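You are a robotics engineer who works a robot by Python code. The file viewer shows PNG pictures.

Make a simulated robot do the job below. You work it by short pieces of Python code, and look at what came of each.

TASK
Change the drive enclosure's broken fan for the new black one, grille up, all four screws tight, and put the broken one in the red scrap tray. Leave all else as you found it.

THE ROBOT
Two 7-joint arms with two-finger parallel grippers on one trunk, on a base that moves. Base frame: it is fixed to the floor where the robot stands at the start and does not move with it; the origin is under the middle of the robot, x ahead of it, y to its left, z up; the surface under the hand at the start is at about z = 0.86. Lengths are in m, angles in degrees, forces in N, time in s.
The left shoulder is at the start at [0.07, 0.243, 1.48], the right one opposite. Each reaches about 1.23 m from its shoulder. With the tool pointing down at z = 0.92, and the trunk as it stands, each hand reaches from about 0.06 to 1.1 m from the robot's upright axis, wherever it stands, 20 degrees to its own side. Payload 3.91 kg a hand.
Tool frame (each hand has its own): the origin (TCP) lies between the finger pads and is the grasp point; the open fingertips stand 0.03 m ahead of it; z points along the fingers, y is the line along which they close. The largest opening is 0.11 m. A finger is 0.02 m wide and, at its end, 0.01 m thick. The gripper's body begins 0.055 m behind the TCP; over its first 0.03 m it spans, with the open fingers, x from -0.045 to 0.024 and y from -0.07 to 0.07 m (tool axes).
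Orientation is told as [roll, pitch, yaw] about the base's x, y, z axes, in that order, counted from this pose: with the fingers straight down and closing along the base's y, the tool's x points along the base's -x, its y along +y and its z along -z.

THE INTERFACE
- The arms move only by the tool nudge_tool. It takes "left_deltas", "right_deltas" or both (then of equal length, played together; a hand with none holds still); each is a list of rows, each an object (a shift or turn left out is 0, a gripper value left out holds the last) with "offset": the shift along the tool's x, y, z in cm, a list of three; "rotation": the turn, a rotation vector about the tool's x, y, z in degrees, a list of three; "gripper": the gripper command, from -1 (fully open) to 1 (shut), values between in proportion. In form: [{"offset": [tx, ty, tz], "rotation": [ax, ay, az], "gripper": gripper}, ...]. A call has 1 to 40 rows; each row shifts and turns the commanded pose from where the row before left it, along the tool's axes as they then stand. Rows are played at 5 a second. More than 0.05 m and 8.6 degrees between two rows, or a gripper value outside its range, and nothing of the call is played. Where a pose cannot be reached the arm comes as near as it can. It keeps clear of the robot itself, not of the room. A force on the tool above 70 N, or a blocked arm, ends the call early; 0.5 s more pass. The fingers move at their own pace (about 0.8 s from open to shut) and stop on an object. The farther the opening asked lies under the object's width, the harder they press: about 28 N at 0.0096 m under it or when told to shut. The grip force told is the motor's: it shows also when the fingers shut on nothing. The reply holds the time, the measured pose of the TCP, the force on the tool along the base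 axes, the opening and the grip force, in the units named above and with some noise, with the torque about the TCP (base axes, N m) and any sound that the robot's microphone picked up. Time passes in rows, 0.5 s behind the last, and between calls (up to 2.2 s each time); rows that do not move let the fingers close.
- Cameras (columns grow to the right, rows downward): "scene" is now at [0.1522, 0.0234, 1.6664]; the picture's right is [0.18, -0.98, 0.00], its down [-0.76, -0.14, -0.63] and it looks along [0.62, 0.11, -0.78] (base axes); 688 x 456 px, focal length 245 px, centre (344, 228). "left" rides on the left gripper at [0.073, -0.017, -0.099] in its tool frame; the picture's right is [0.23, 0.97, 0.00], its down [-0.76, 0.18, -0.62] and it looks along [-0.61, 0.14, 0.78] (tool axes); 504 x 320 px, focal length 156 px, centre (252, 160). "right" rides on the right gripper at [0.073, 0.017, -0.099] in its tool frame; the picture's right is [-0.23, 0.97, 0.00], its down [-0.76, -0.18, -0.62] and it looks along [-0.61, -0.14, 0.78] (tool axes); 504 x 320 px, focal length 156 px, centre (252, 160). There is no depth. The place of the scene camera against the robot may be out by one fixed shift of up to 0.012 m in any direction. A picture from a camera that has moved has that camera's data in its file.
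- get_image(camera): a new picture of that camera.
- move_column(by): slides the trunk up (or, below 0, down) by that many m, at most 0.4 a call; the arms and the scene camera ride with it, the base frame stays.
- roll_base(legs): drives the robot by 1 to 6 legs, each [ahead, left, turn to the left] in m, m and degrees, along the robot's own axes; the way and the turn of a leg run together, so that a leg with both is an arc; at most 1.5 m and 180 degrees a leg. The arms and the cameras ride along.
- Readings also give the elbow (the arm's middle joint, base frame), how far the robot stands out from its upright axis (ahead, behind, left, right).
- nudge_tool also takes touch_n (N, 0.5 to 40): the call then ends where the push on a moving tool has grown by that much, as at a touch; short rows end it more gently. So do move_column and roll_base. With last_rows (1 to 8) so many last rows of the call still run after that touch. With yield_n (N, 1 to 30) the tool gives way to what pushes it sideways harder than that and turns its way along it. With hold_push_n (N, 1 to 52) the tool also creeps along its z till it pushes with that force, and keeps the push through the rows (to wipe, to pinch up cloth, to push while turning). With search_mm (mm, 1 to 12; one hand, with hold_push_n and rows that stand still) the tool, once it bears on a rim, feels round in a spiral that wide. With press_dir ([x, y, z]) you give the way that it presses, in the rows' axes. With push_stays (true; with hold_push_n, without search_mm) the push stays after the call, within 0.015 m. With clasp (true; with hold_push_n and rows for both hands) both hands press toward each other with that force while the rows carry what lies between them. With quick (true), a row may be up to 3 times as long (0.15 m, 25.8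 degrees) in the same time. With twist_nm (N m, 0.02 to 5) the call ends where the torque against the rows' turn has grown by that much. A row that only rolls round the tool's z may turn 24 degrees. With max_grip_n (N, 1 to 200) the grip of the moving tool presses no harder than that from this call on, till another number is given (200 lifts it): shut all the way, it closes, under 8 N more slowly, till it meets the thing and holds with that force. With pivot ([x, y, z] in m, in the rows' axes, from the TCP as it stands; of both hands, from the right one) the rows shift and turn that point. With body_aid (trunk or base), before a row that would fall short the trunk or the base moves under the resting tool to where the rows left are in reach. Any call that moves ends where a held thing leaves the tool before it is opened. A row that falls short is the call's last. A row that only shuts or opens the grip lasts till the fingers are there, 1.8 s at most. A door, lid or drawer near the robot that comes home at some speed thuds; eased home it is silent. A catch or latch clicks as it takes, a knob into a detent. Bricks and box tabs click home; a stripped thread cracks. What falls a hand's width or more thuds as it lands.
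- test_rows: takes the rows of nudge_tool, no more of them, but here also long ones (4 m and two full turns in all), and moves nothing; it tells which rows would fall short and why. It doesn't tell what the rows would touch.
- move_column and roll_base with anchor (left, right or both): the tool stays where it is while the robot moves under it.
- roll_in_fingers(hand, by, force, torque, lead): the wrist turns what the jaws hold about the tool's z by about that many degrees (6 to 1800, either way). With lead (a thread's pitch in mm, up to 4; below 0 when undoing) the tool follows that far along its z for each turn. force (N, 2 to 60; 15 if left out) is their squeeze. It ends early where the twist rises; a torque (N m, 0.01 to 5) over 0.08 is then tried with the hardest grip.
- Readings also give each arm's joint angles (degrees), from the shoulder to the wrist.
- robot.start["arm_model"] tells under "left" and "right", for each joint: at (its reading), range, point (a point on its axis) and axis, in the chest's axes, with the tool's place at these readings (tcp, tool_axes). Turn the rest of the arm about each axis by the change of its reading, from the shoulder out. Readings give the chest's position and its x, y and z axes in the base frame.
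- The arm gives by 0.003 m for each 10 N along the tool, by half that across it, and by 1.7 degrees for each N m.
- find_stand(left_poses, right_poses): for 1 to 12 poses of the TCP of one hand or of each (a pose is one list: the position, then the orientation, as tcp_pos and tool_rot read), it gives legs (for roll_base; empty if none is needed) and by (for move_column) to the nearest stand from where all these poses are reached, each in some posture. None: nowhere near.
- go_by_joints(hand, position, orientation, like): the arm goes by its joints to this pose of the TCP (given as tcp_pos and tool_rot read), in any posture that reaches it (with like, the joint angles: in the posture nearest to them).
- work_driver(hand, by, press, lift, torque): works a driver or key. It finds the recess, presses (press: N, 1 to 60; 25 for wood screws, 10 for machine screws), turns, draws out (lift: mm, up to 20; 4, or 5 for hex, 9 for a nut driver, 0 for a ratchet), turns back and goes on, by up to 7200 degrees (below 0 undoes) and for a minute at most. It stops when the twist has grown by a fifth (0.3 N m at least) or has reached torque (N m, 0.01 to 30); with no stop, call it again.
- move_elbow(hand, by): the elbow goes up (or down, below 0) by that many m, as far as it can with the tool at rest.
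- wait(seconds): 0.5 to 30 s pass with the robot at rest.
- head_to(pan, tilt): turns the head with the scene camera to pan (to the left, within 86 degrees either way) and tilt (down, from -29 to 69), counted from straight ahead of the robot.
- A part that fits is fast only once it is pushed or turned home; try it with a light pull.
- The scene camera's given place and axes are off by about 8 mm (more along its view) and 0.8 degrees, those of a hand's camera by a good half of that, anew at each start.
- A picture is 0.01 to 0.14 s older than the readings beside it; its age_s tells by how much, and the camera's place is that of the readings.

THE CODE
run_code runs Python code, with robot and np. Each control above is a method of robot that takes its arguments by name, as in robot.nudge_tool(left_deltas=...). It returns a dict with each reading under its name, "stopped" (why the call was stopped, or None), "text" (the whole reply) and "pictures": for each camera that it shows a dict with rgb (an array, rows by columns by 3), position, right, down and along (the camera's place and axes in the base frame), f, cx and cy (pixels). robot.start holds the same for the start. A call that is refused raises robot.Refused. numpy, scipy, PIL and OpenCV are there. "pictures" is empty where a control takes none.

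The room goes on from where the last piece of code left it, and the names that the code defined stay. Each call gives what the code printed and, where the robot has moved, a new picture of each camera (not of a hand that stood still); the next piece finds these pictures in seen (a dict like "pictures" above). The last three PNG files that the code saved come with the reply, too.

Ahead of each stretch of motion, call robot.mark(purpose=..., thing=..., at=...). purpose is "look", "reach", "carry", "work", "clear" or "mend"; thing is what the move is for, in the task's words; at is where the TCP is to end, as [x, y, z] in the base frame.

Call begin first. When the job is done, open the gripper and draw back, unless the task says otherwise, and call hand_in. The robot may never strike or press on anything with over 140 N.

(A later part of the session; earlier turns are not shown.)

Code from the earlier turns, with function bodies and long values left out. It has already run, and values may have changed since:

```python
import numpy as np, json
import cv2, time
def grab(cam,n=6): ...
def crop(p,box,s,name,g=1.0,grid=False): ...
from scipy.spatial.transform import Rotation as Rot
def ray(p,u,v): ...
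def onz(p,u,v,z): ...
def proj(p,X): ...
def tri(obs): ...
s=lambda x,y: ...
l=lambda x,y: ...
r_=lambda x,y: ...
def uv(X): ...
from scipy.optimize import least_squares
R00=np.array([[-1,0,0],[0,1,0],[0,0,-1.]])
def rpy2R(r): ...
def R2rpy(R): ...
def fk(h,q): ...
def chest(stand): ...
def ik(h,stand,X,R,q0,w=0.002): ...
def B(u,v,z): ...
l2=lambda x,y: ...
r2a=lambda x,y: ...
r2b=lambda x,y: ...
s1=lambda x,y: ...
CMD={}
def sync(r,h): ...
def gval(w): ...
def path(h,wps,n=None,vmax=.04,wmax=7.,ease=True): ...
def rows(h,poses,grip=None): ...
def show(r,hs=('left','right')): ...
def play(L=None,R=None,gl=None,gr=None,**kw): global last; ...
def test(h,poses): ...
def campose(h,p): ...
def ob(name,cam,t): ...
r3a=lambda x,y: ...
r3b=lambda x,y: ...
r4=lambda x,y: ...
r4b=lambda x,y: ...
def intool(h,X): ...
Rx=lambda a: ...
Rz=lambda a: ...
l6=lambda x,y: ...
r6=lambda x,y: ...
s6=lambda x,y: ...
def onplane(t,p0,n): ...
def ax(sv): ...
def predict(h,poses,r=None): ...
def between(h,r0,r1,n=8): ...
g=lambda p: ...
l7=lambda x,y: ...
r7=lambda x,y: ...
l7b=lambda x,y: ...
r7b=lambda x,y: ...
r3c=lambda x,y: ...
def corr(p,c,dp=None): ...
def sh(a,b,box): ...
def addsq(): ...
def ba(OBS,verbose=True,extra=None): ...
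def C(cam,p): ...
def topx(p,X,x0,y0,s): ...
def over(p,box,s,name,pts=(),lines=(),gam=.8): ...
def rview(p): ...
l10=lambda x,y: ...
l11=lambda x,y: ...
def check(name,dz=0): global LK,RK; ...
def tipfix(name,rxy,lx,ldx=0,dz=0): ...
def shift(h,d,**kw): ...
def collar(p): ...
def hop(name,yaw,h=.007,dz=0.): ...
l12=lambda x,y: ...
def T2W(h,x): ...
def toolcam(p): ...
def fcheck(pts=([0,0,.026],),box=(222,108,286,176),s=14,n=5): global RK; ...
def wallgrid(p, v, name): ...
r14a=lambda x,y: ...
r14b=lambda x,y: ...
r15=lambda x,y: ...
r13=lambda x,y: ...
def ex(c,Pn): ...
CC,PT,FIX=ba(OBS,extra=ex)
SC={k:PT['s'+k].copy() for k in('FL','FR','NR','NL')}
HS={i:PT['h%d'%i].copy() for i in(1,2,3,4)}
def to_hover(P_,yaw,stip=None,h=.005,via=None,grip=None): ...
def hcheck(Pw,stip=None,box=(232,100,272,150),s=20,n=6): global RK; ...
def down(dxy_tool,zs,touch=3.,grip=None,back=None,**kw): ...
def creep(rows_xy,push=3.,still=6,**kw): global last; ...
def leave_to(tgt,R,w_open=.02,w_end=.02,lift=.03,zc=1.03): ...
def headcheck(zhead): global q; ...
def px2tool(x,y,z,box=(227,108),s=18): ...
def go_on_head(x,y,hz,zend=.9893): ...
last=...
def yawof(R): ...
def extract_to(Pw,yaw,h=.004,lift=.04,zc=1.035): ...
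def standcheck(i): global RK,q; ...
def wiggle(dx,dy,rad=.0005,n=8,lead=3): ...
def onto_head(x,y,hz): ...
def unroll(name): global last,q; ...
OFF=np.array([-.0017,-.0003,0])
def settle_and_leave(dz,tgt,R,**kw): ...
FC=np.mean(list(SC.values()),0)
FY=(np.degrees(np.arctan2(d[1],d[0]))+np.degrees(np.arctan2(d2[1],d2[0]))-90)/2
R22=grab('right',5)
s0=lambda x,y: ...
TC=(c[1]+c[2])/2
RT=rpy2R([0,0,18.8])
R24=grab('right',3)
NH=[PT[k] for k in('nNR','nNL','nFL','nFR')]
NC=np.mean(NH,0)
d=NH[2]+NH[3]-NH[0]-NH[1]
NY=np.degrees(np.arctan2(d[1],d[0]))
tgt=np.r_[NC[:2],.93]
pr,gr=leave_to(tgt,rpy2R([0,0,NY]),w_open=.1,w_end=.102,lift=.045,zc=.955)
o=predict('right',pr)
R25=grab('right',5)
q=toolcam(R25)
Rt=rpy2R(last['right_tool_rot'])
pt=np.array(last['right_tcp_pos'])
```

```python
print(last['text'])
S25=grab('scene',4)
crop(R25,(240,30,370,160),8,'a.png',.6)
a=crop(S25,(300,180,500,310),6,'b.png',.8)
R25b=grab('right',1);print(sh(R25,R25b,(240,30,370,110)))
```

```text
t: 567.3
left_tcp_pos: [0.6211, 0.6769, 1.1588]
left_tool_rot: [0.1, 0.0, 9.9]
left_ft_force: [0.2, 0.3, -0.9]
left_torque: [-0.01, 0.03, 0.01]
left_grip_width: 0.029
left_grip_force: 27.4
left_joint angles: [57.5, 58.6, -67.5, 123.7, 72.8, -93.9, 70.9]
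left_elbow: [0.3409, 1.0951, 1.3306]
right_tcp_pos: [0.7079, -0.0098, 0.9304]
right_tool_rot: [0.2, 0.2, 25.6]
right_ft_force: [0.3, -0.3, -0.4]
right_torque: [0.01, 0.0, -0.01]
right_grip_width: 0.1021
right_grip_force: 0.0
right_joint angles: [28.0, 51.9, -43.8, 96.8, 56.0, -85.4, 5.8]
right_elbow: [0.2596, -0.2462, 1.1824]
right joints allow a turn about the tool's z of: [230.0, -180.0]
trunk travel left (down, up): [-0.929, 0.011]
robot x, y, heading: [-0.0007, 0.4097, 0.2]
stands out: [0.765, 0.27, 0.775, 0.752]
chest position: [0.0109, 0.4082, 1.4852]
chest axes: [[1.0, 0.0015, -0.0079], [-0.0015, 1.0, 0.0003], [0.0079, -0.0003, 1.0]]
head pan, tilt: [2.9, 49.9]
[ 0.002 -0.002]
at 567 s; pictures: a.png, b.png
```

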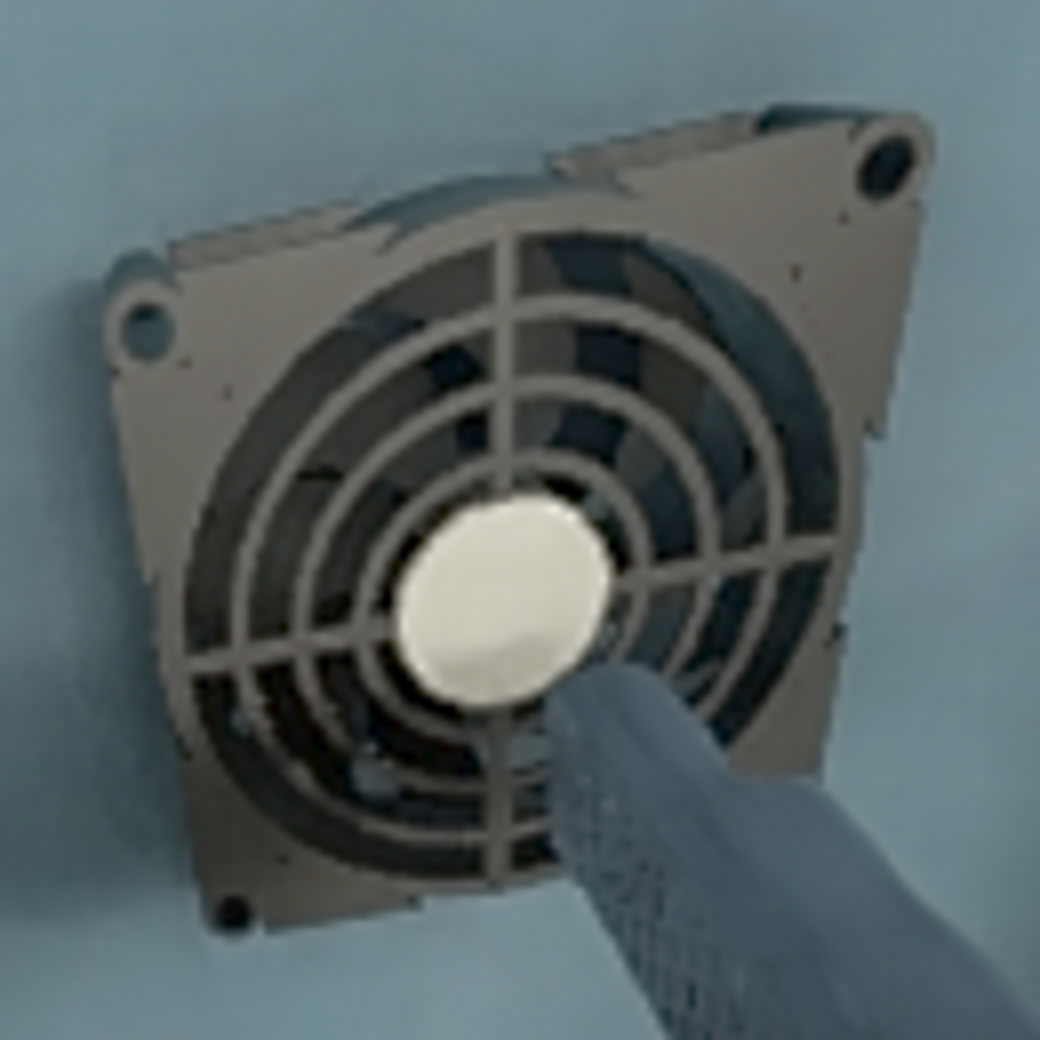

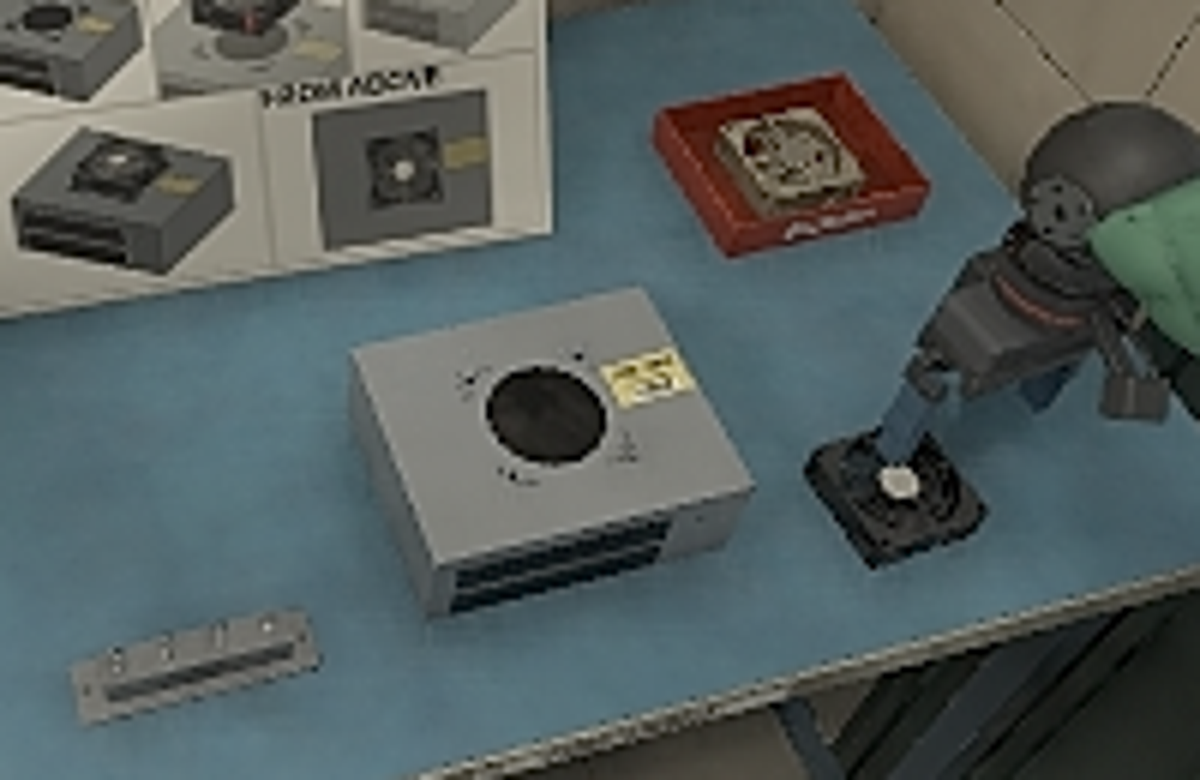

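```python
SQ={'NR':(-1,-1),'NL':(-1,1),'FL':(1,1),'FR':(1,-1),'hub':(0,0)}
def fanfit(q,obs,Rt,pt,z=None,tilt=False):
    """q: camera in the tool frame; obs: name->(u,v). gives centre (base frame, by the reading), yaw, residuals"""
    def pts(x):
        R=Rz(x[3])
        if tilt: R=R@Rot.from_euler('xy',x[4:6],degrees=True).as_matrix()
        return {n:x[:3]+R@np.r_[np.array(SQ[n])*.03575,0] for n in SQ}
    def f(x):
        P_=pts(x);res=np.concatenate([proj(q,Rt.T@(P_[n]-pt))-np.array(o) for n,o in obs.items()])
        return np.r_[res,(x[2]-z)/.001*.3] if z is not None else res
    x0=np.r_[pt-[0,0,.04],R2rpy(Rt)[2]]
    if tilt: x0=np.r_[x0,0,0]
    s_=least_squares(f,x0,x_scale=[.001]*3+[1]*(len(x0)-3));return s_.x,s_.fun.round(2)
o={n:(240+x/8,30+y/8) for n,(x,y) in dict(NR=(146,330),NL=(885,165),FR=(232,912),hub=(503,601)).items()}
x,res=fanfit(q,o,Rt,pt,z=.885);print(x,res,uv(x[:3]),'moved',x[:3]-NC)
NC=x[:3].copy();NY=x[3]
sync(last,'right')
tgt=np.r_[NC[:2],.925]
robot.mark(purpose='reach',thing='new black fan',at=[float(NC[0]),float(NC[1]),.894])
p0=CMD['right'][0]
r=play(R=path('right',[((p0+tgt)/2+[0,0,.004],None),(tgt,rpy2R([0,0,NY]))],vmax=.02))
R26=grab('right',5)
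q=toolcam(R26);Rt=rpy2R(last['right_tool_rot']);pt=np.array(last['right_tcp_pos'])
over(q,(180,65,330,190),7,'a.png',pts=[Rt.T@(NC+Rz(NY)@np.r_[np.array(v)*.03575,0]-pt) for v in SQ.values()],gam=.6)
```

```text
[ 0.6744  0.0321  0.884  23.0366] [-0.02 -0.16  0.09 -0.14  0.2  -0.09 -0.26  0.48 -0.3 ] [ 0.6519 -0.1756  0.884 ] moved [-0.0333  0.0412 -0.0011]
t 568.6 stopped None
right [0.6736 0.0317 0.9245] [-0.2, -0.2, 23.2] err mm [-0.8 -0.4 -0.5] F [-0.5, -0.1, -0.2] T [-0.03, 0.01, -0.01] w 0.1021 0.1 
   q [26.0, 51.9, -45.2, 102.5, 53.8, -85.5, 13.6] elbow uv [ 0.16 -0.31  1.18]
  >> right joints allow a turn about the tool's z of: [220.0, -190.0]
at 569 s; pictures: scene, right, a.png
```

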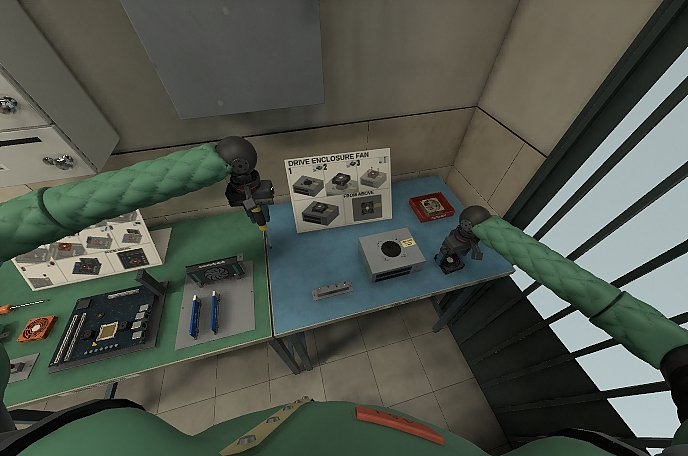

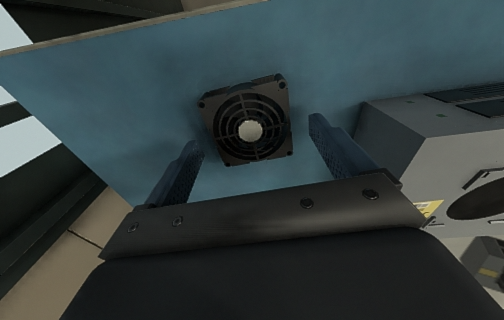

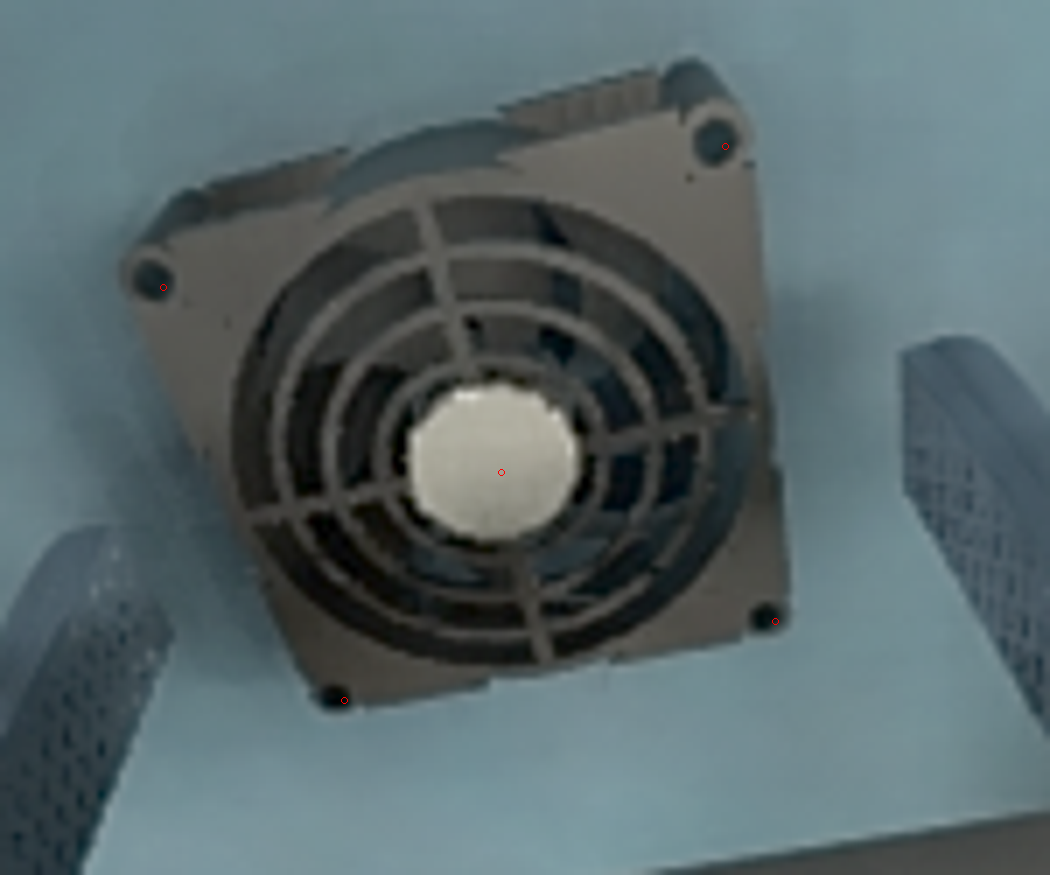

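```python
o={n:(180+x/7,65+y/7) for n,(x,y) in dict(NR=(152,280),NL=(716,142),FR=(335,697),FL=(767,617),hub=(494,463)).items()}
x,res=fanfit(q,o,Rt,pt,z=.885);print(x,res)
sync(last,'right')
tgt=np.r_[x[:2]-(Rt@np.array([0,.0005,0]))[:2],x[2]+.009]
pr=path('right',[(tgt,rpy2R([0,0,x[3]]))],vmax=.014)
r=play(R=pr+[pr[-1]],gr=[None]*len(pr)+[1.0])
R27=grab('right',5)
a=crop(R27,(170,80,330,200),7,'a.png',.55);b=crop(R22,(170,80,330,200),7,'b.png',.7)
```

```text
[ 0.6739  0.0308  0.8839 22.8437] [ 0.09 -0.08  0.04 -0.31  0.06 -0.12 -0.01  0.11 -0.21  0.52 -0.33]
t 570.9 stopped None
right [0.6744 0.03   0.894 ] [0.0, -0.1, 22.8] err mm [ 0.3 -0.3  1.1] F [1.0, -0.2, 1.3] T [0.07, -0.1, -0.08] w 0.0794 28.5 
   q [25.1, 50.7, -45.9, 99.8, 52.6, -83.4, 12.9] elbow uv [ 0.17 -0.3   1.17]
  >> right joints allow a turn about the tool's z of: [220.0, -190.0]
at 571 s; pictures: scene, right, a.png, b.png
```

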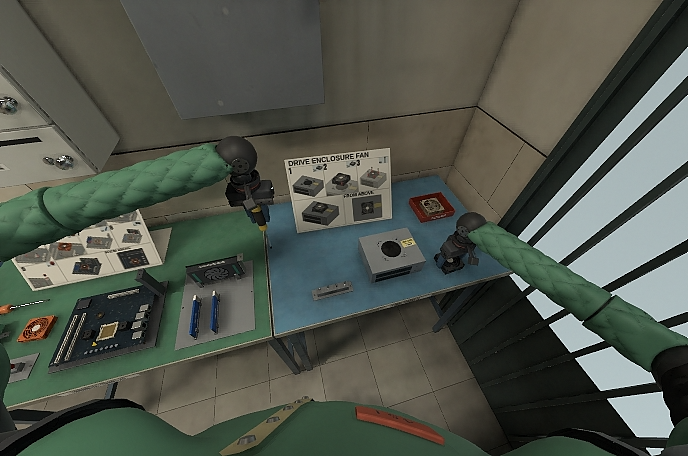

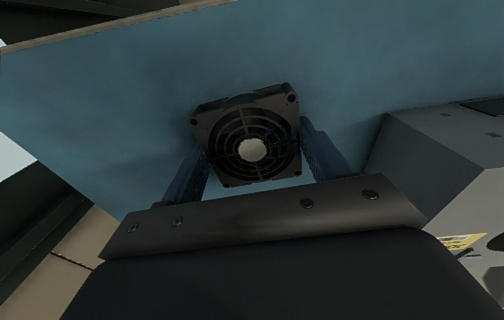

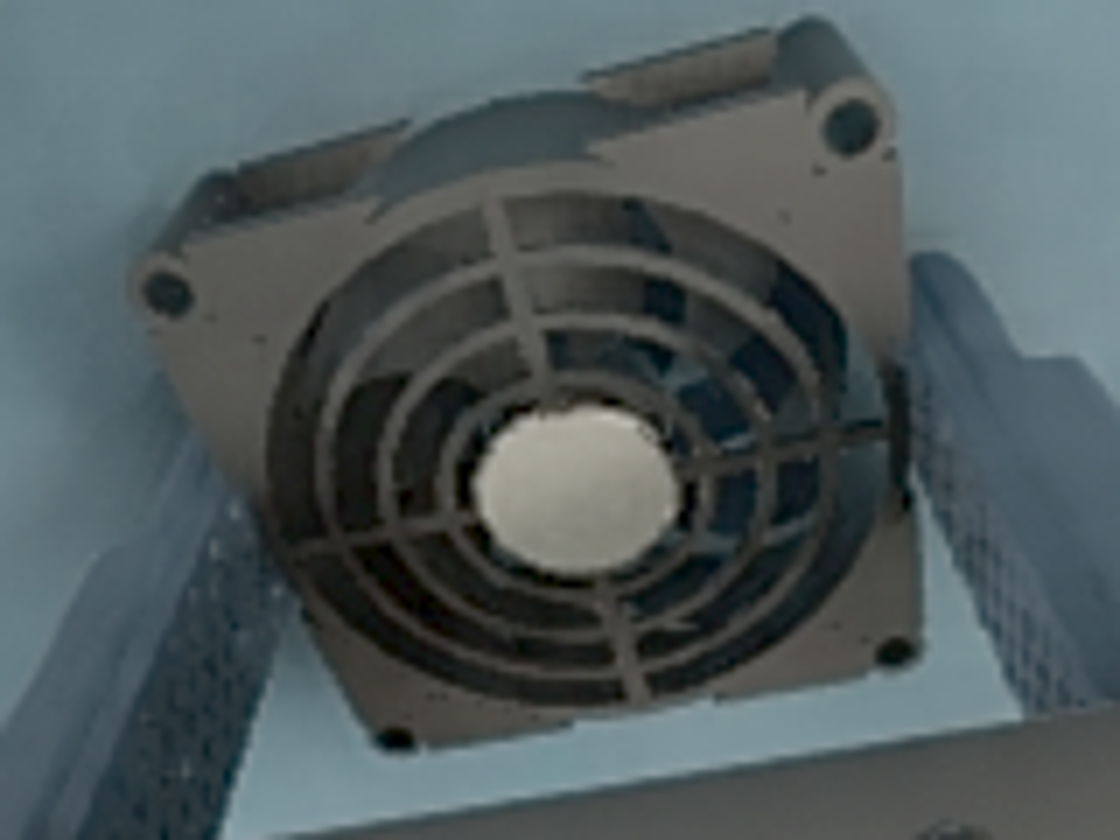

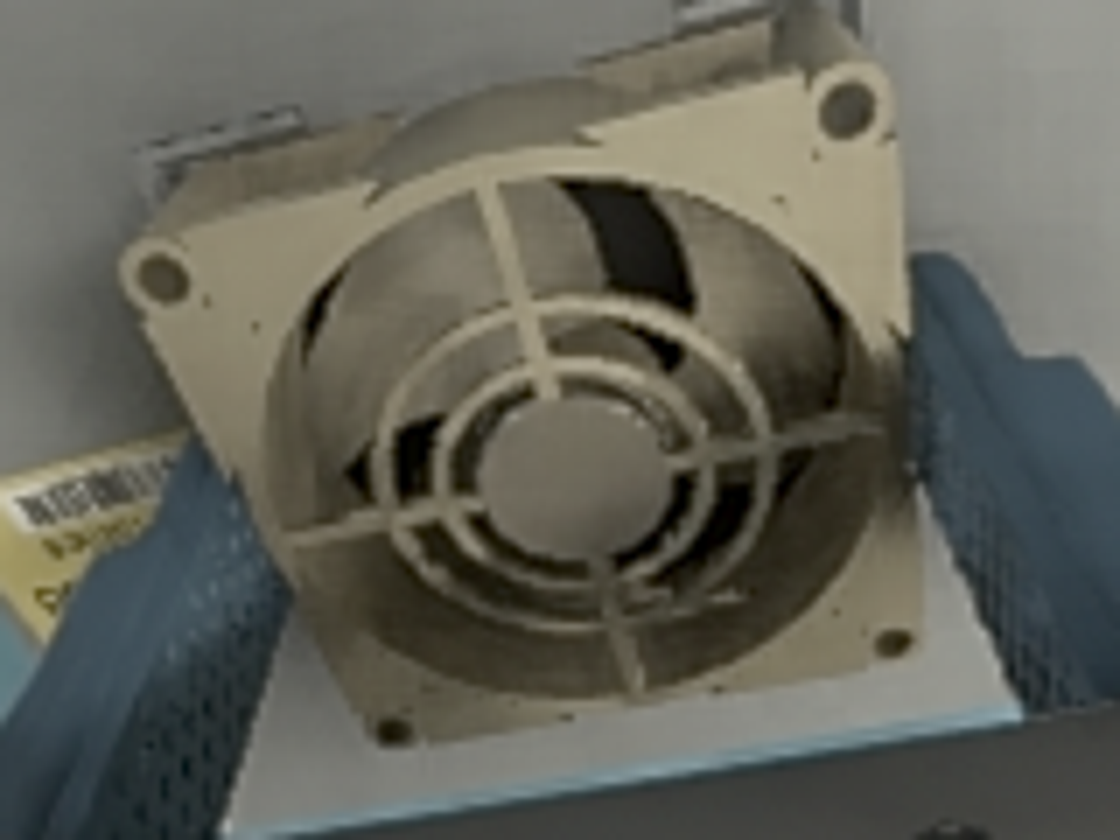

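```python
def inhand(p,d):
    o={n:(170+x/7,80+y/7) for n,(x,y) in d.items()}
    x,res=fanfit(toolcam(p),o,R00,np.zeros(3));return R00.T@x[:3],x[3],res
ho=inhand(R22,dict(NR=(161,277),NL=(848,110),FR=(393,731),FL=(893,643)))
hn=inhand(R27,dict(NR=(168,294),NL=(851,127),FR=(396,740),FL=(895,652)))
print(ho,hn)
Rseat=rpy2R([0,0,FY-hn[1]])
seat=np.r_[FC[:2],.9598]-Rseat@(hn[0]-[0,.0004,0]);print(seat)
robot.mark(purpose='carry',thing='new black fan',at=[float(x) for x in seat])
p0,R0_=CMD['right']
pr=path('right',[(p0+[0,0,.04],R0_),([.675,.065,.985],None),([.676,.16,1.008],Rseat),(seat+[0,-.008,.027],Rseat),(seat+[0,0,.014],Rseat)],vmax=.032)
for a in pr: print(uv(a[0]).round(3))
r=play(R=pr)
R28=grab('right',6)
q=toolcam(R28);Rt=rpy2R(last['right_tool_rot']);pt=np.array(last['right_tcp_pos'])
over(q,(170,55,330,135),8,'a.png',pts=[Rt.T@(np.r_[X[:2],.935]-pt) for X in SC.values()],gam=.7)
```

```text
(array([0.0001, 0.0007, 0.0098]), np.float64(0.11601178726003955), array([ 0.05,  0.11, -0.03, -0.09, -0.09, -0.17,  0.05,  0.15])) (array([-0.0015,  0.0008,  0.0095]), np.float64(0.1933556801048032), array([-0.  , -0.08, -0.12, -0.02,  0.11, -0.15,  0.08,  0.26]))
[0.6761 0.2599 0.9693]
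[ 0.651 -0.177  0.908]
[ 0.651 -0.177  0.937]
[ 0.656 -0.165  0.965]
[ 0.663 -0.144  0.985]
[ 0.67  -0.121  0.996]
[ 0.68  -0.093  1.004]
[ 0.69  -0.063  1.008]
[ 0.699 -0.035  1.008]
[ 0.709 -0.004  1.005]
[0.718 0.023 1.   ]
[0.722 0.037 0.992]
[0.723 0.041 0.983]
t 574.2 stopped None
right [0.6761 0.2611 0.9842] [-0.1, 0.1, 18.3] err mm [0.  1.2 0.9] F [-0.1, 0.0, -1.4] T [-0.01, 0.01, 0.0] w 0.0794 27.6 
   q [33.6, 34.9, -51.0, 107.5, 47.6, -100.5, 34.4] elbow uv [ 0.29 -0.22  1.11]
  >> right joints allow a turn about the tool's z of: [160.0, -220.0]
at 574 s; pictures: scene, right, a.png
```

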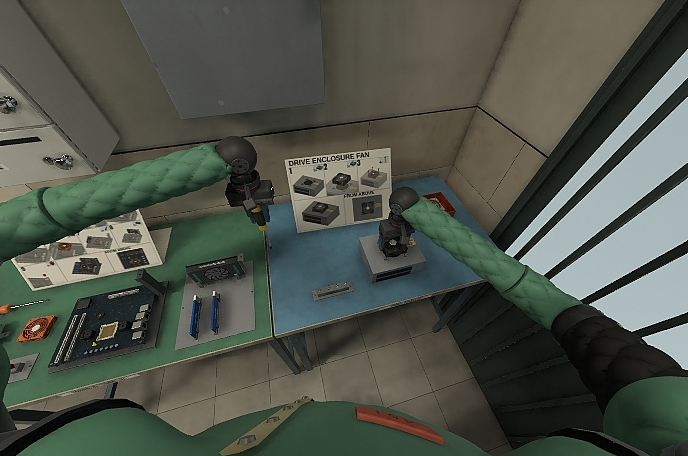

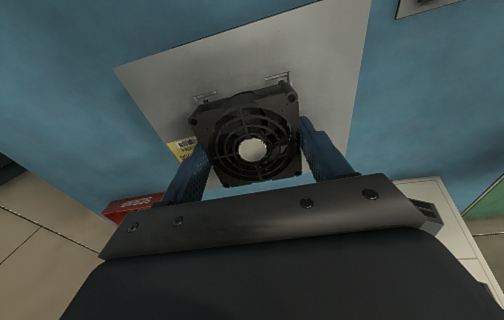

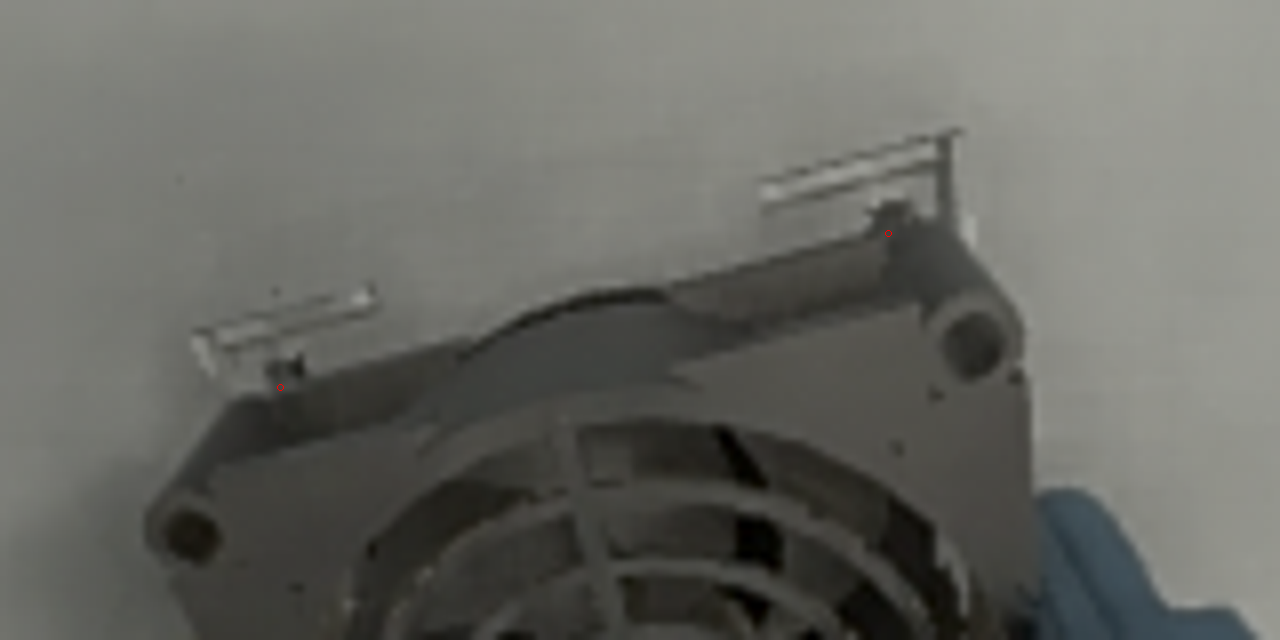

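```python
o={n:(170+x/8,55+y/8) for n,(x,y) in dict(NR=(288,377),NL=(892,225)).items()}
x,res=fanfit(q,o,Rt,pt,z=.935);print('seat',x,res)
fan_now=pt+Rt@hn[0];e=x[:3]-fan_now;print('shift',e,'yaw',x[3]-(last['right_tool_rot'][2]+hn[1]))
sync(last,'right');p0=CMD['right'][0];Rs=rpy2R([0,0,18.1])
p1=p0+np.r_[e[:2],0]
zs=[.981,.978,.976,.9745,.973,.9715,.970,.9685,.967,.9655]
r=play(R=[(np.r_[p1[:2],z],Rs) for z in zs],touch_n=4.)
R29=grab('right',5)
a=crop(R29,(170,55,330,135),8,'a.png',.7);b=crop(R22,(170,55,330,135),8,'b.png',.7)
```

```text
seat [ 0.6768  0.2613  0.9338 18.028 ] [-0.2   0.09  0.19 -0.02 -0.36]
shift [-0.0005 -0.001  -0.0409] yaw -0.4653482142979648
t 576.6 stopped stopped in row 10 (right hand): the force on the tool changed by as much as was asked; the commanded pose now lies on the row's line, as far along as the tool got
right [0.6762 0.2596 0.9688] [0.1, 0.0, 18.0] err mm [ 0.6 -0.5  3.3] F [-0.3, -0.2, -1.6] T [0.04, 0.02, 0.03] w 0.0794 28.0 
   q [32.9, 34.7, -51.2, 106.5, 47.0, -99.2, 34.1] elbow uv [ 0.29 -0.22  1.11]
  >> right joints allow a turn about the tool's z of: [160.0, -220.0]
  >> stopped in row 10 (right hand): the force on the tool changed by as much as was asked; the commanded pose now lies on the row's line, as far along as the tool got
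at 577 s; pictures: scene, right, a.png, b.png
```

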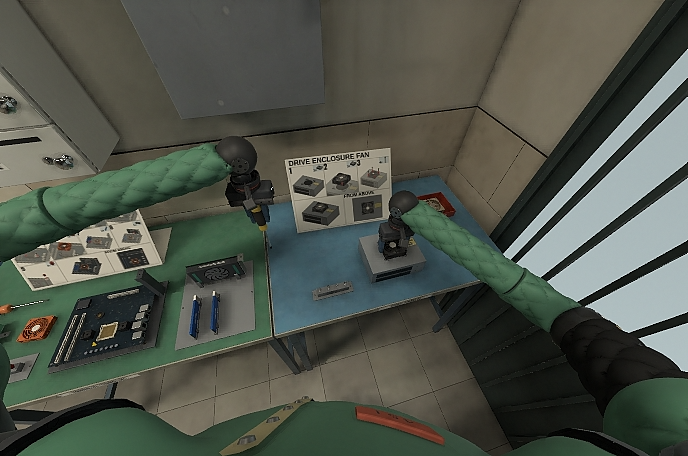

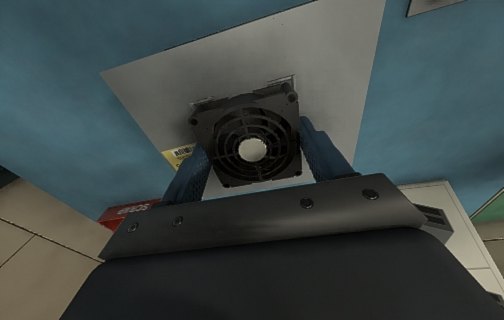

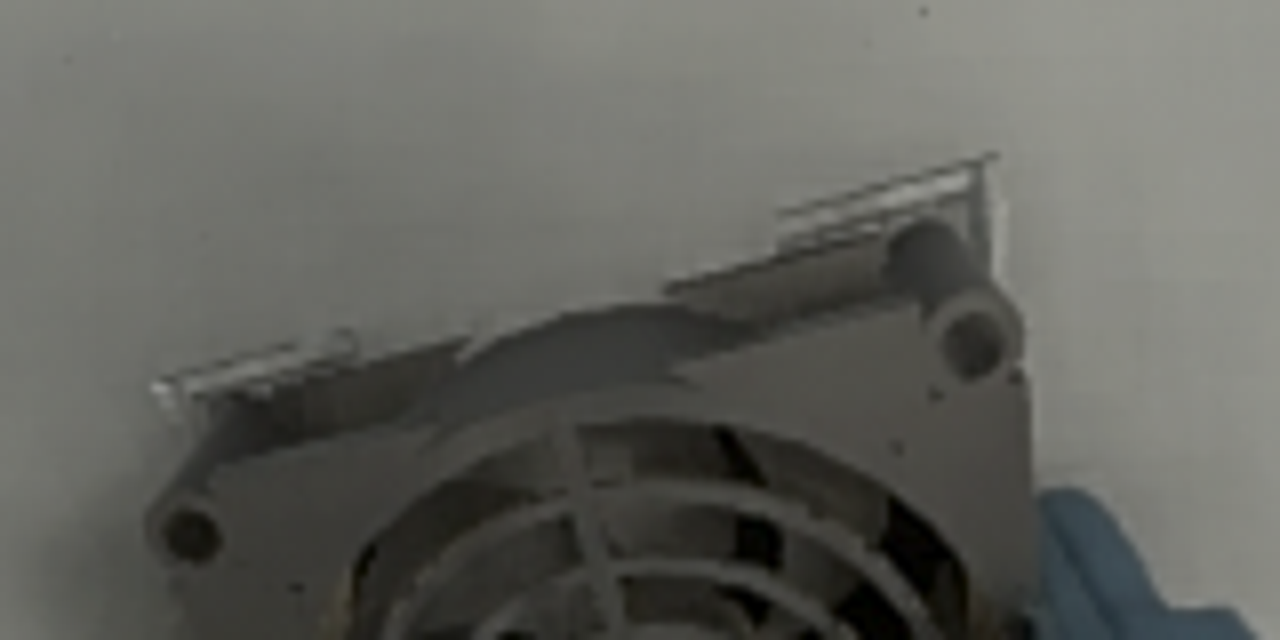

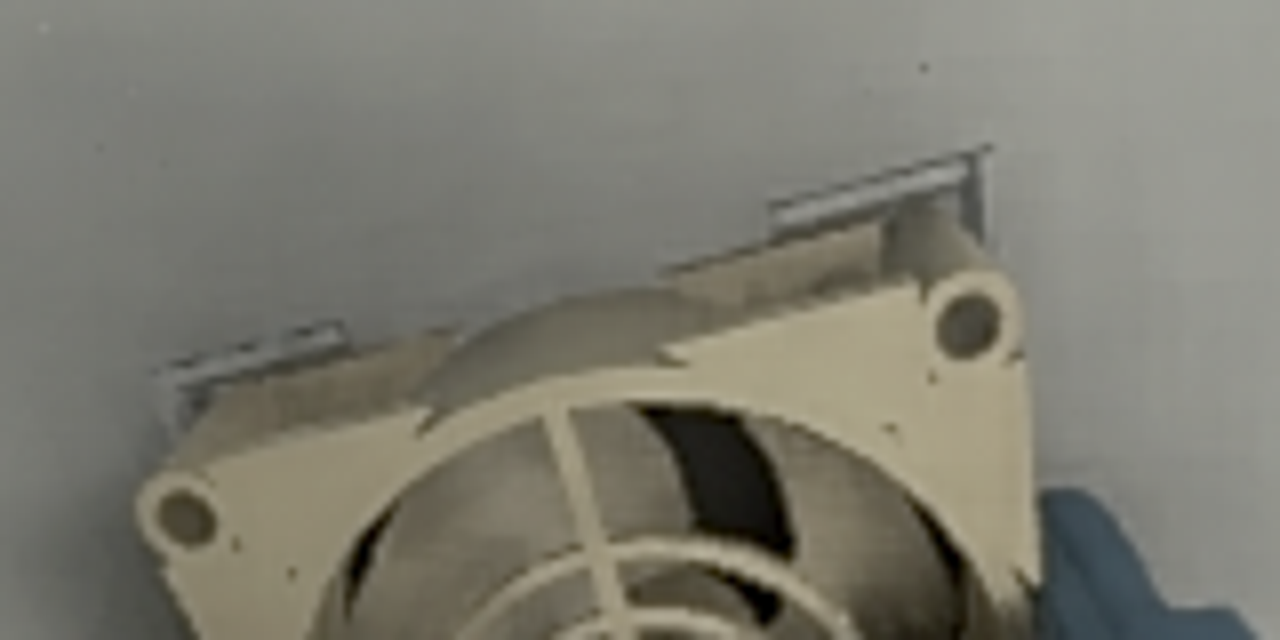

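```python
def cornerfit(p,u,v,w=4):
    gimg=cv2.cvtColor(p['fl'],cv2.COLOR_RGB2GRAY).astype(np.float32)
    c=np.array([[[u-.5,v-.5]]],np.float32);cv2.cornerSubPix(gimg,c,(w,w),(-1,-1),(3,50,.001));return c[0,0]+.5
# plane-induced alignment of the box top between the hover picture and this one
def plane_shift(pa,pb,za,masks):
    qa=toolcam(pa)
    def feat(p):
        a=p['fl'];gi=cv2.GaussianBlur(cv2.cvtColor(a,cv2.COLOR_RGB2GRAY),(0,0),.8);return gi-cv2.GaussianBlur(gi,(0,0),4)
    A=feat(pa);Bm=feat(pb);uu=np.vstack([np.mgrid[x0:x1,y0:y1].reshape(2,-1).T for x0,y0,x1,y1 in masks])+.5
    d=qa['along']+np.outer(uu[:,0]-252,qa['right'])/155.5+np.outer(uu[:,1]-160,qa['down'])/155.5
    X=qa['position']+d*((za-qa['position'][2])/d[:,2])[:,None];ia=A[(uu[:,1]-.5).astype(int),(uu[:,0]-.5).astype(int)]
    from scipy.ndimage import map_coordinates
    def f(x):
        Y=X@Rz(x[3]).T+x[:3];px=proj(qa,Y)-.5
        return map_coordinates(Bm,[px[:,1],px[:,0]],order=1,mode='nearest')*x[4]-ia
    best=min((least_squares(f,[dx,0,-.0154,0,1],x_scale=[.001,.001,.001,.3,.1],diff_step=None) for dx in(-.002,0,.002)),key=lambda s:s.cost)
    return best.x
za=float((Rt.T@(x[:3]-pt))[2])
mv=plane_shift(R28,R29,za,[(105,55,150,100),(190,10,300,45),(345,30,372,120),(262,69,293,80),(192,89,218,98),(162,134,180,150)])
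seat_t=Rz(mv[3])@(Rt.T@(x[:3]-pt))+mv[:3]
print('move',mv,'seat in tool',seat_t,'fan bottom in tool',hn[0]+[0,0,.025])
```

```text
move [-0.0003  0.0006 -0.0147 -0.3462  1.1023] seat in tool [-0.0011  0.0007  0.0357] fan bottom in tool [-0.0015  0.0008  0.0345]
at 577 s; pictures: none, as the robot has not moved
```

```python
robot.mark(purpose='clear',thing='new black fan',at=[.67,.275,1.012])
p0,R0_=CMD['right']
pr=[(p0,R0_)]*2+path('right',[(p0+[0,0,.026],R0_),([.672,.272,1.012],rpy2R([0,0,26]))],vmax=.016)
r=play(R=pr,gr=gval(.102))
R30=grab('right',6)
q=toolcam(R30);Rt=rpy2R(last['right_tool_rot']);pt=np.array(last['right_tcp_pos'])
over(q,(170,55,310,175),8,'a.png',pts=[Rt.T@(np.r_[X[:2],.9598]-pt) for X in SC.values()],gam=.55)
```

```text
t 578.8 stopped None
right [0.6727 0.2716 1.0134] [-0.1, 0.2, 25.8] err mm [ 0.7 -0.4  1.4] F [0.3, 0.1, -0.4] T [-0.02, -0.03, 0.0] w 0.1021 0.0 
   q [35.8, 34.8, -51.8, 109.6, 49.6, -102.7, 29.3] elbow uv [ 0.3  -0.22  1.12]
  >> right joints allow a turn about the tool's z of: [160.0, -210.0]
at 579 s; pictures: scene, right, a.png
```

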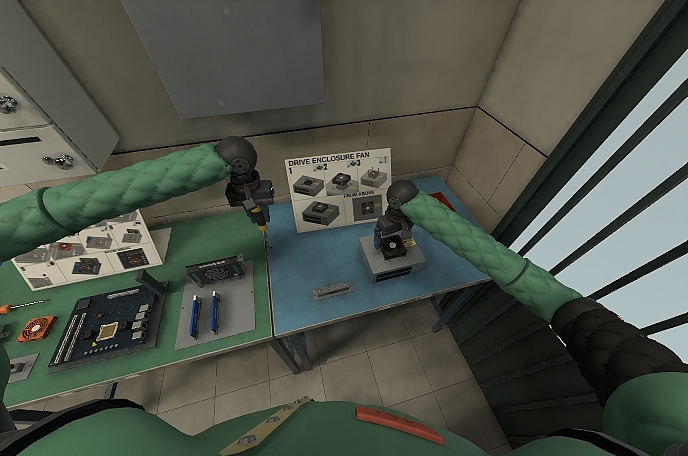

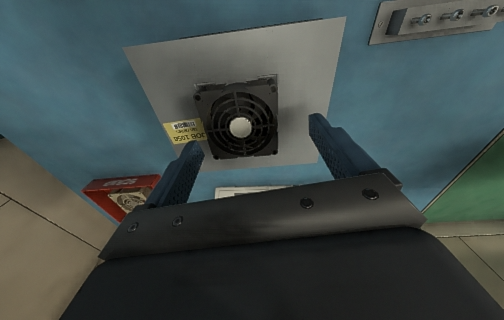

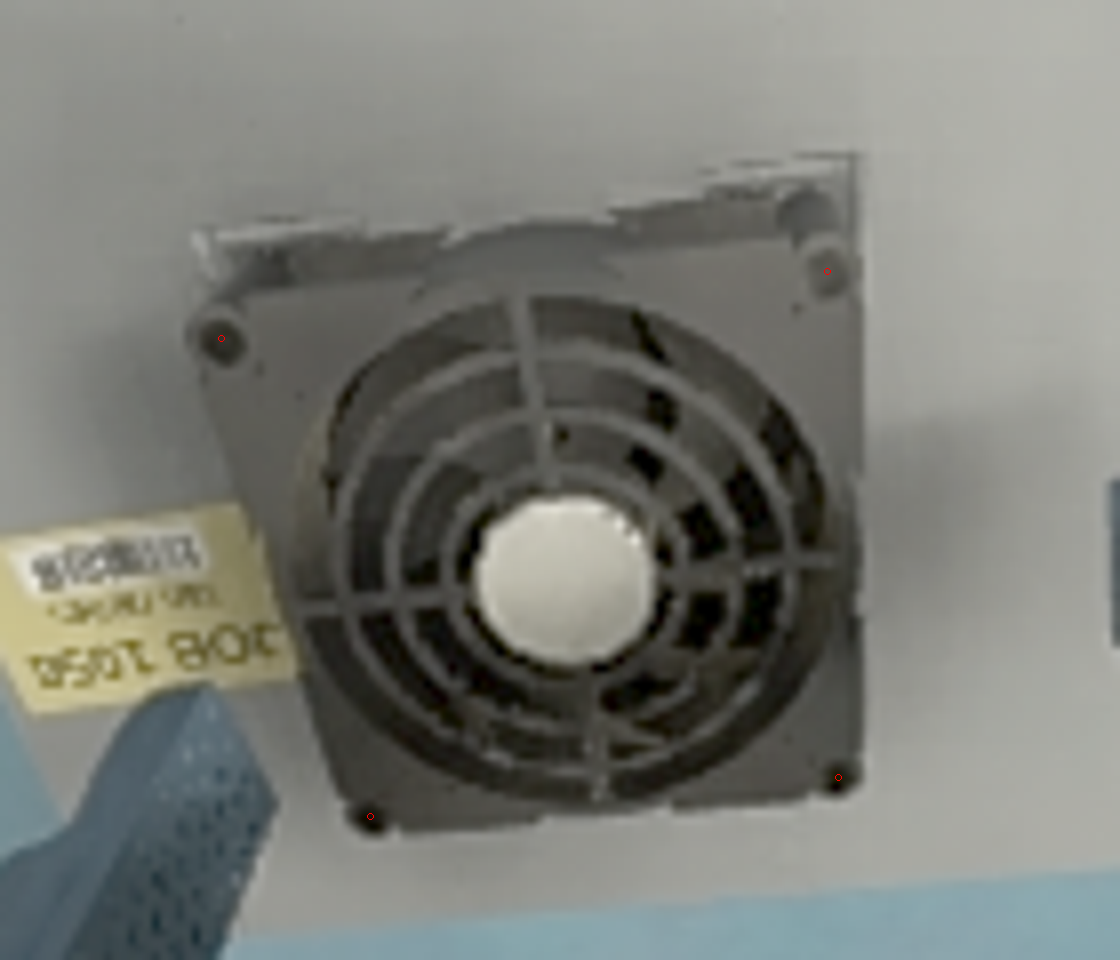

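```python
R18=rpy2R([0,0,18.2])
def stand_hover(i): return np.r_[(HS[i]+OFF*.5)[:2],.9395]
tgt=stand_hover(4)
robot.mark(purpose='reach',thing='screw in the stand',at=[float(tgt[0]),float(tgt[1]),.928])
pr=path('right',[([.61,.35,1.008],rpy2R([0,0,22])),(tgt+[.004,-.006,.028],R18),(tgt,R18)],vmax=.034)
g_=list(np.linspace(gval(.09),gval(.017),len(pr)-4))+[None]*4
r=play(R=pr,gr=g_)
hz=headcheck(.9025)
```

```text
t 581.0 stopped None
right [0.5518 0.4238 0.9415] [-0.1, -0.1, 17.8] err mm [1.7 0.1 2. ] F [0.4, 0.5, -0.2] T [0.0, 0.02, -0.02] w 0.0168 0.1 
   q [30.7, 25.0, -63.4, 112.8, 39.0, -102.0, 51.0] elbow uv [ 0.32 -0.13  1.06]
  >> right joints allow a turn about the tool's z of: [150.0, -260.0]
at 581 s; pictures: scene, right, a.png
```

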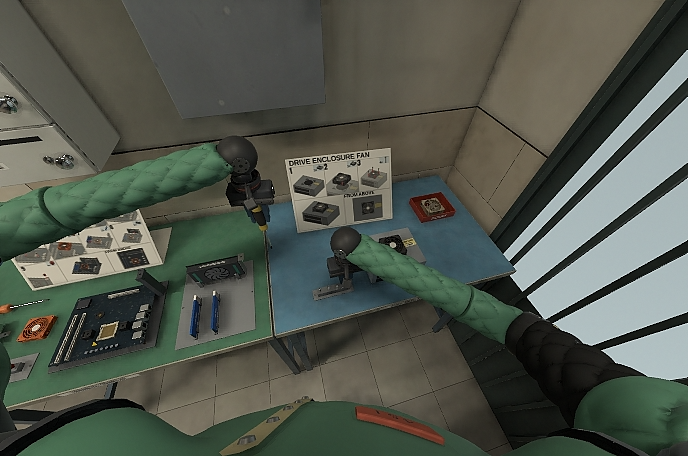

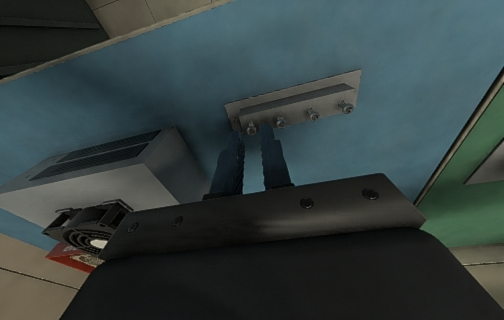

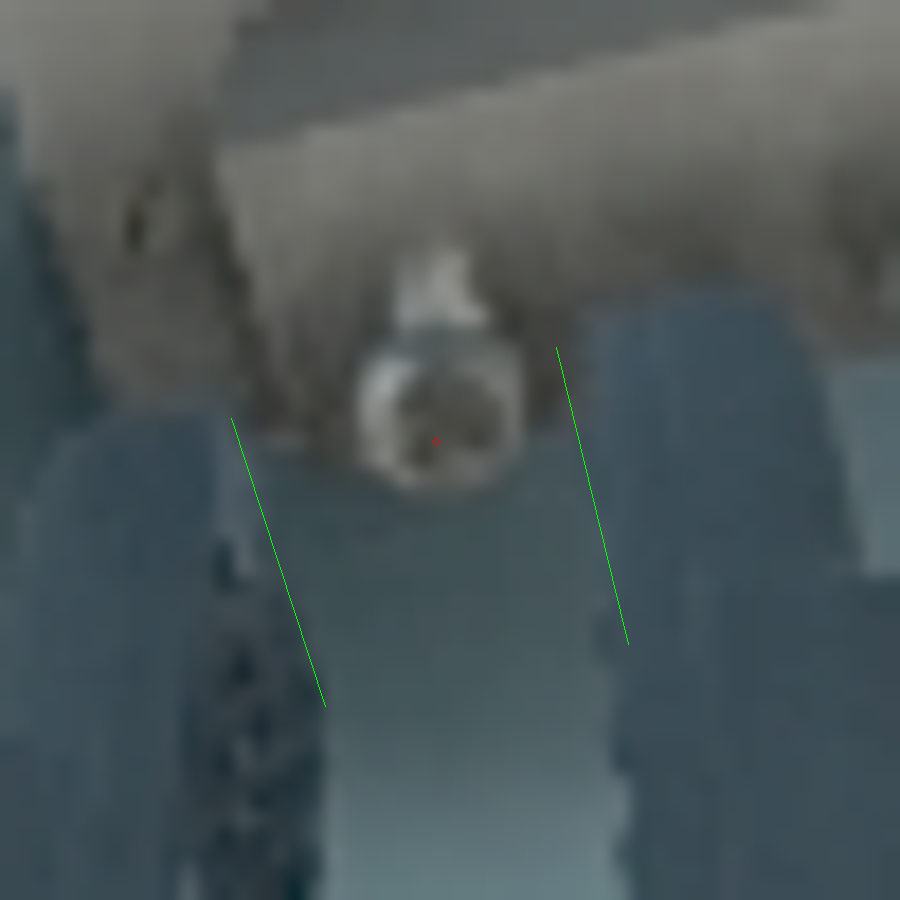

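```python
def pick_stand(x,y,hz,zend=.928):
    zc=CMD['right'][0][2];sync(last,'right');CMD['right'][0][2]=(zc+CMD['right'][0][2])/2
    e=px2tool(x,y,hz)-[.0004,.0005,0];print('offset mm',(e*1000).round(1))
    p,R=CMD['right'];p1=p+R@np.r_[e[:2],0]
    zs=p[2]+(zend-p[2])*np.array([.3,.65,.9,1,1])
    r=play(R=[(np.r_[p1[:2],z],R) for z in zs],gr=[None]*4+[1.0]);return r
r=pick_stand(445,422,hz)
q=fcheck()
```

```text
offset mm [ 0.6  0.2 39. ]
t 582.7 stopped None
right [0.5506 0.4234 0.9279] [-0.2, 0.0, 17.8] err mm [-0.5 -0.4 -0.1] F [-0.2, -0.5, 1.2] T [0.01, 0.02, 0.01] w 0.0079 28.2 
   q [30.2, 24.9, -63.8, 111.8, 38.3, -101.0, 50.6] elbow uv [ 0.31 -0.13  1.05]
  >> right joints allow a turn about the tool's z of: [160.0, -260.0]
at 583 s; pictures: scene, right, a.png
```

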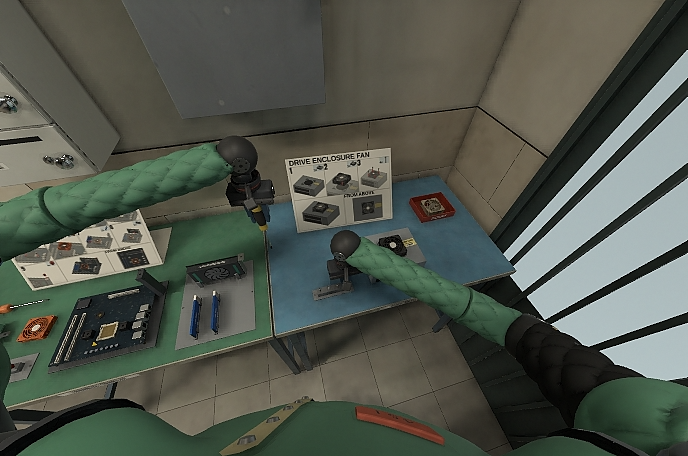

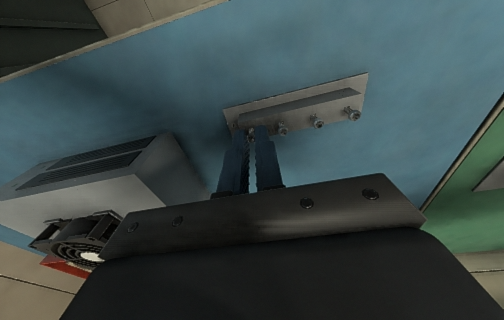

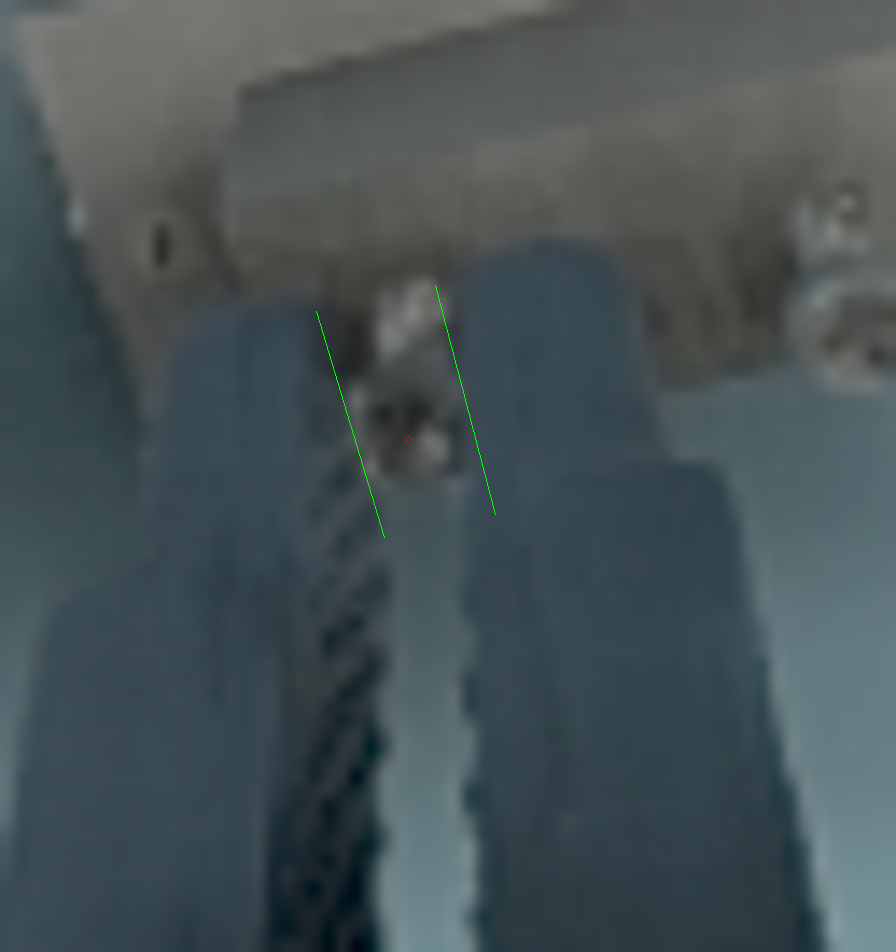

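```python
STIP=np.array([0,0,.0587]);FZ=.9598
def to_fan(name,R=R18,h=.0045):
    p0,R0_=CMD['right'];tgt=np.r_[SC[name][:2],FZ+h]-R@STIP
    m=p0+(tgt-p0)*.3;m[2]=1.012;b=p0+(tgt-p0)*.85;b[2]=tgt[2]+.02
    up=[(p0+[0,0,z],R0_) for z in(.004,.012,.024)]
    keep=list(CMD['right']);CMD['right']=list(up[-1])
    rest=path('right',[(p0+[.002,-.002,.045],R0_),(m,R),(b,R),(tgt,R)],vmax=.034)[0:]
    CMD['right']=keep
    return up+rest,tgt
def fancheck(name):
    global q,RK,Rt,pt,HZ
    RK=grab('right',8);q=toolcam(RK);Rt=rpy2R(last['right_tool_rot']);pt=np.array(last['right_tcp_pos'])
    hs={k:Rt.T@(np.r_[SC[k][:2],FZ]-pt) for k in SC};hs['hub']=Rt.T@(np.r_[FC[:2],FZ]-pt);print('hole by reading',(hs[name]*1000).round(1));HZ=hs[name][2]
    a=over(q,(232,100,272,150),20,'a.png',pts=[STIP,hs[name]],gam=.5)
    P_=np.array([proj(q,v) for v in hs.values()]);x0,y0=(P_.min(0)-14).astype(int);y0=max(y0,0)
    global FBOX;FBOX=(x0,y0)
    over(q,(x0,y0,x0+125,y0+125),8,'b.png',pts=list(hs.values()),gam=.5)
    print({k:topx(q,v,x0,y0,8) for k,v in hs.items()})
pr,tgt=to_fan('NL')
robot.mark(purpose='carry',thing='screw to the near left hole of the new fan',at=[float(x) for x in tgt])
r=play(R=pr)
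fancheck('NL')
```

```text
t 585.5 stopped None
right [0.6322 0.2826 1.0221] [-0.2, 0.1, 18.4] err mm [-0.1 -1.  -0.9] F [-0.6, 0.6, 0.1] T [0.03, 0.01, -0.03] w 0.0079 27.9 
   q [40.6, 38.9, -60.7, 114.9, 53.7, -99.1, 44.8] elbow uv [ 0.31 -0.25  1.16]
  >> right joints allow a turn about the tool's z of: [140.0, -230.0]
hole by reading [-0.5  1.1 62.3]
{'FL': array([683., 490.]), 'FR': array([295., 557.]), 'NR': array([114., 220.]), 'NL': array([587., 116.]), 'hub': array([422., 366.])}
at 586 s; pictures: scene, right, a.png, b.png
```

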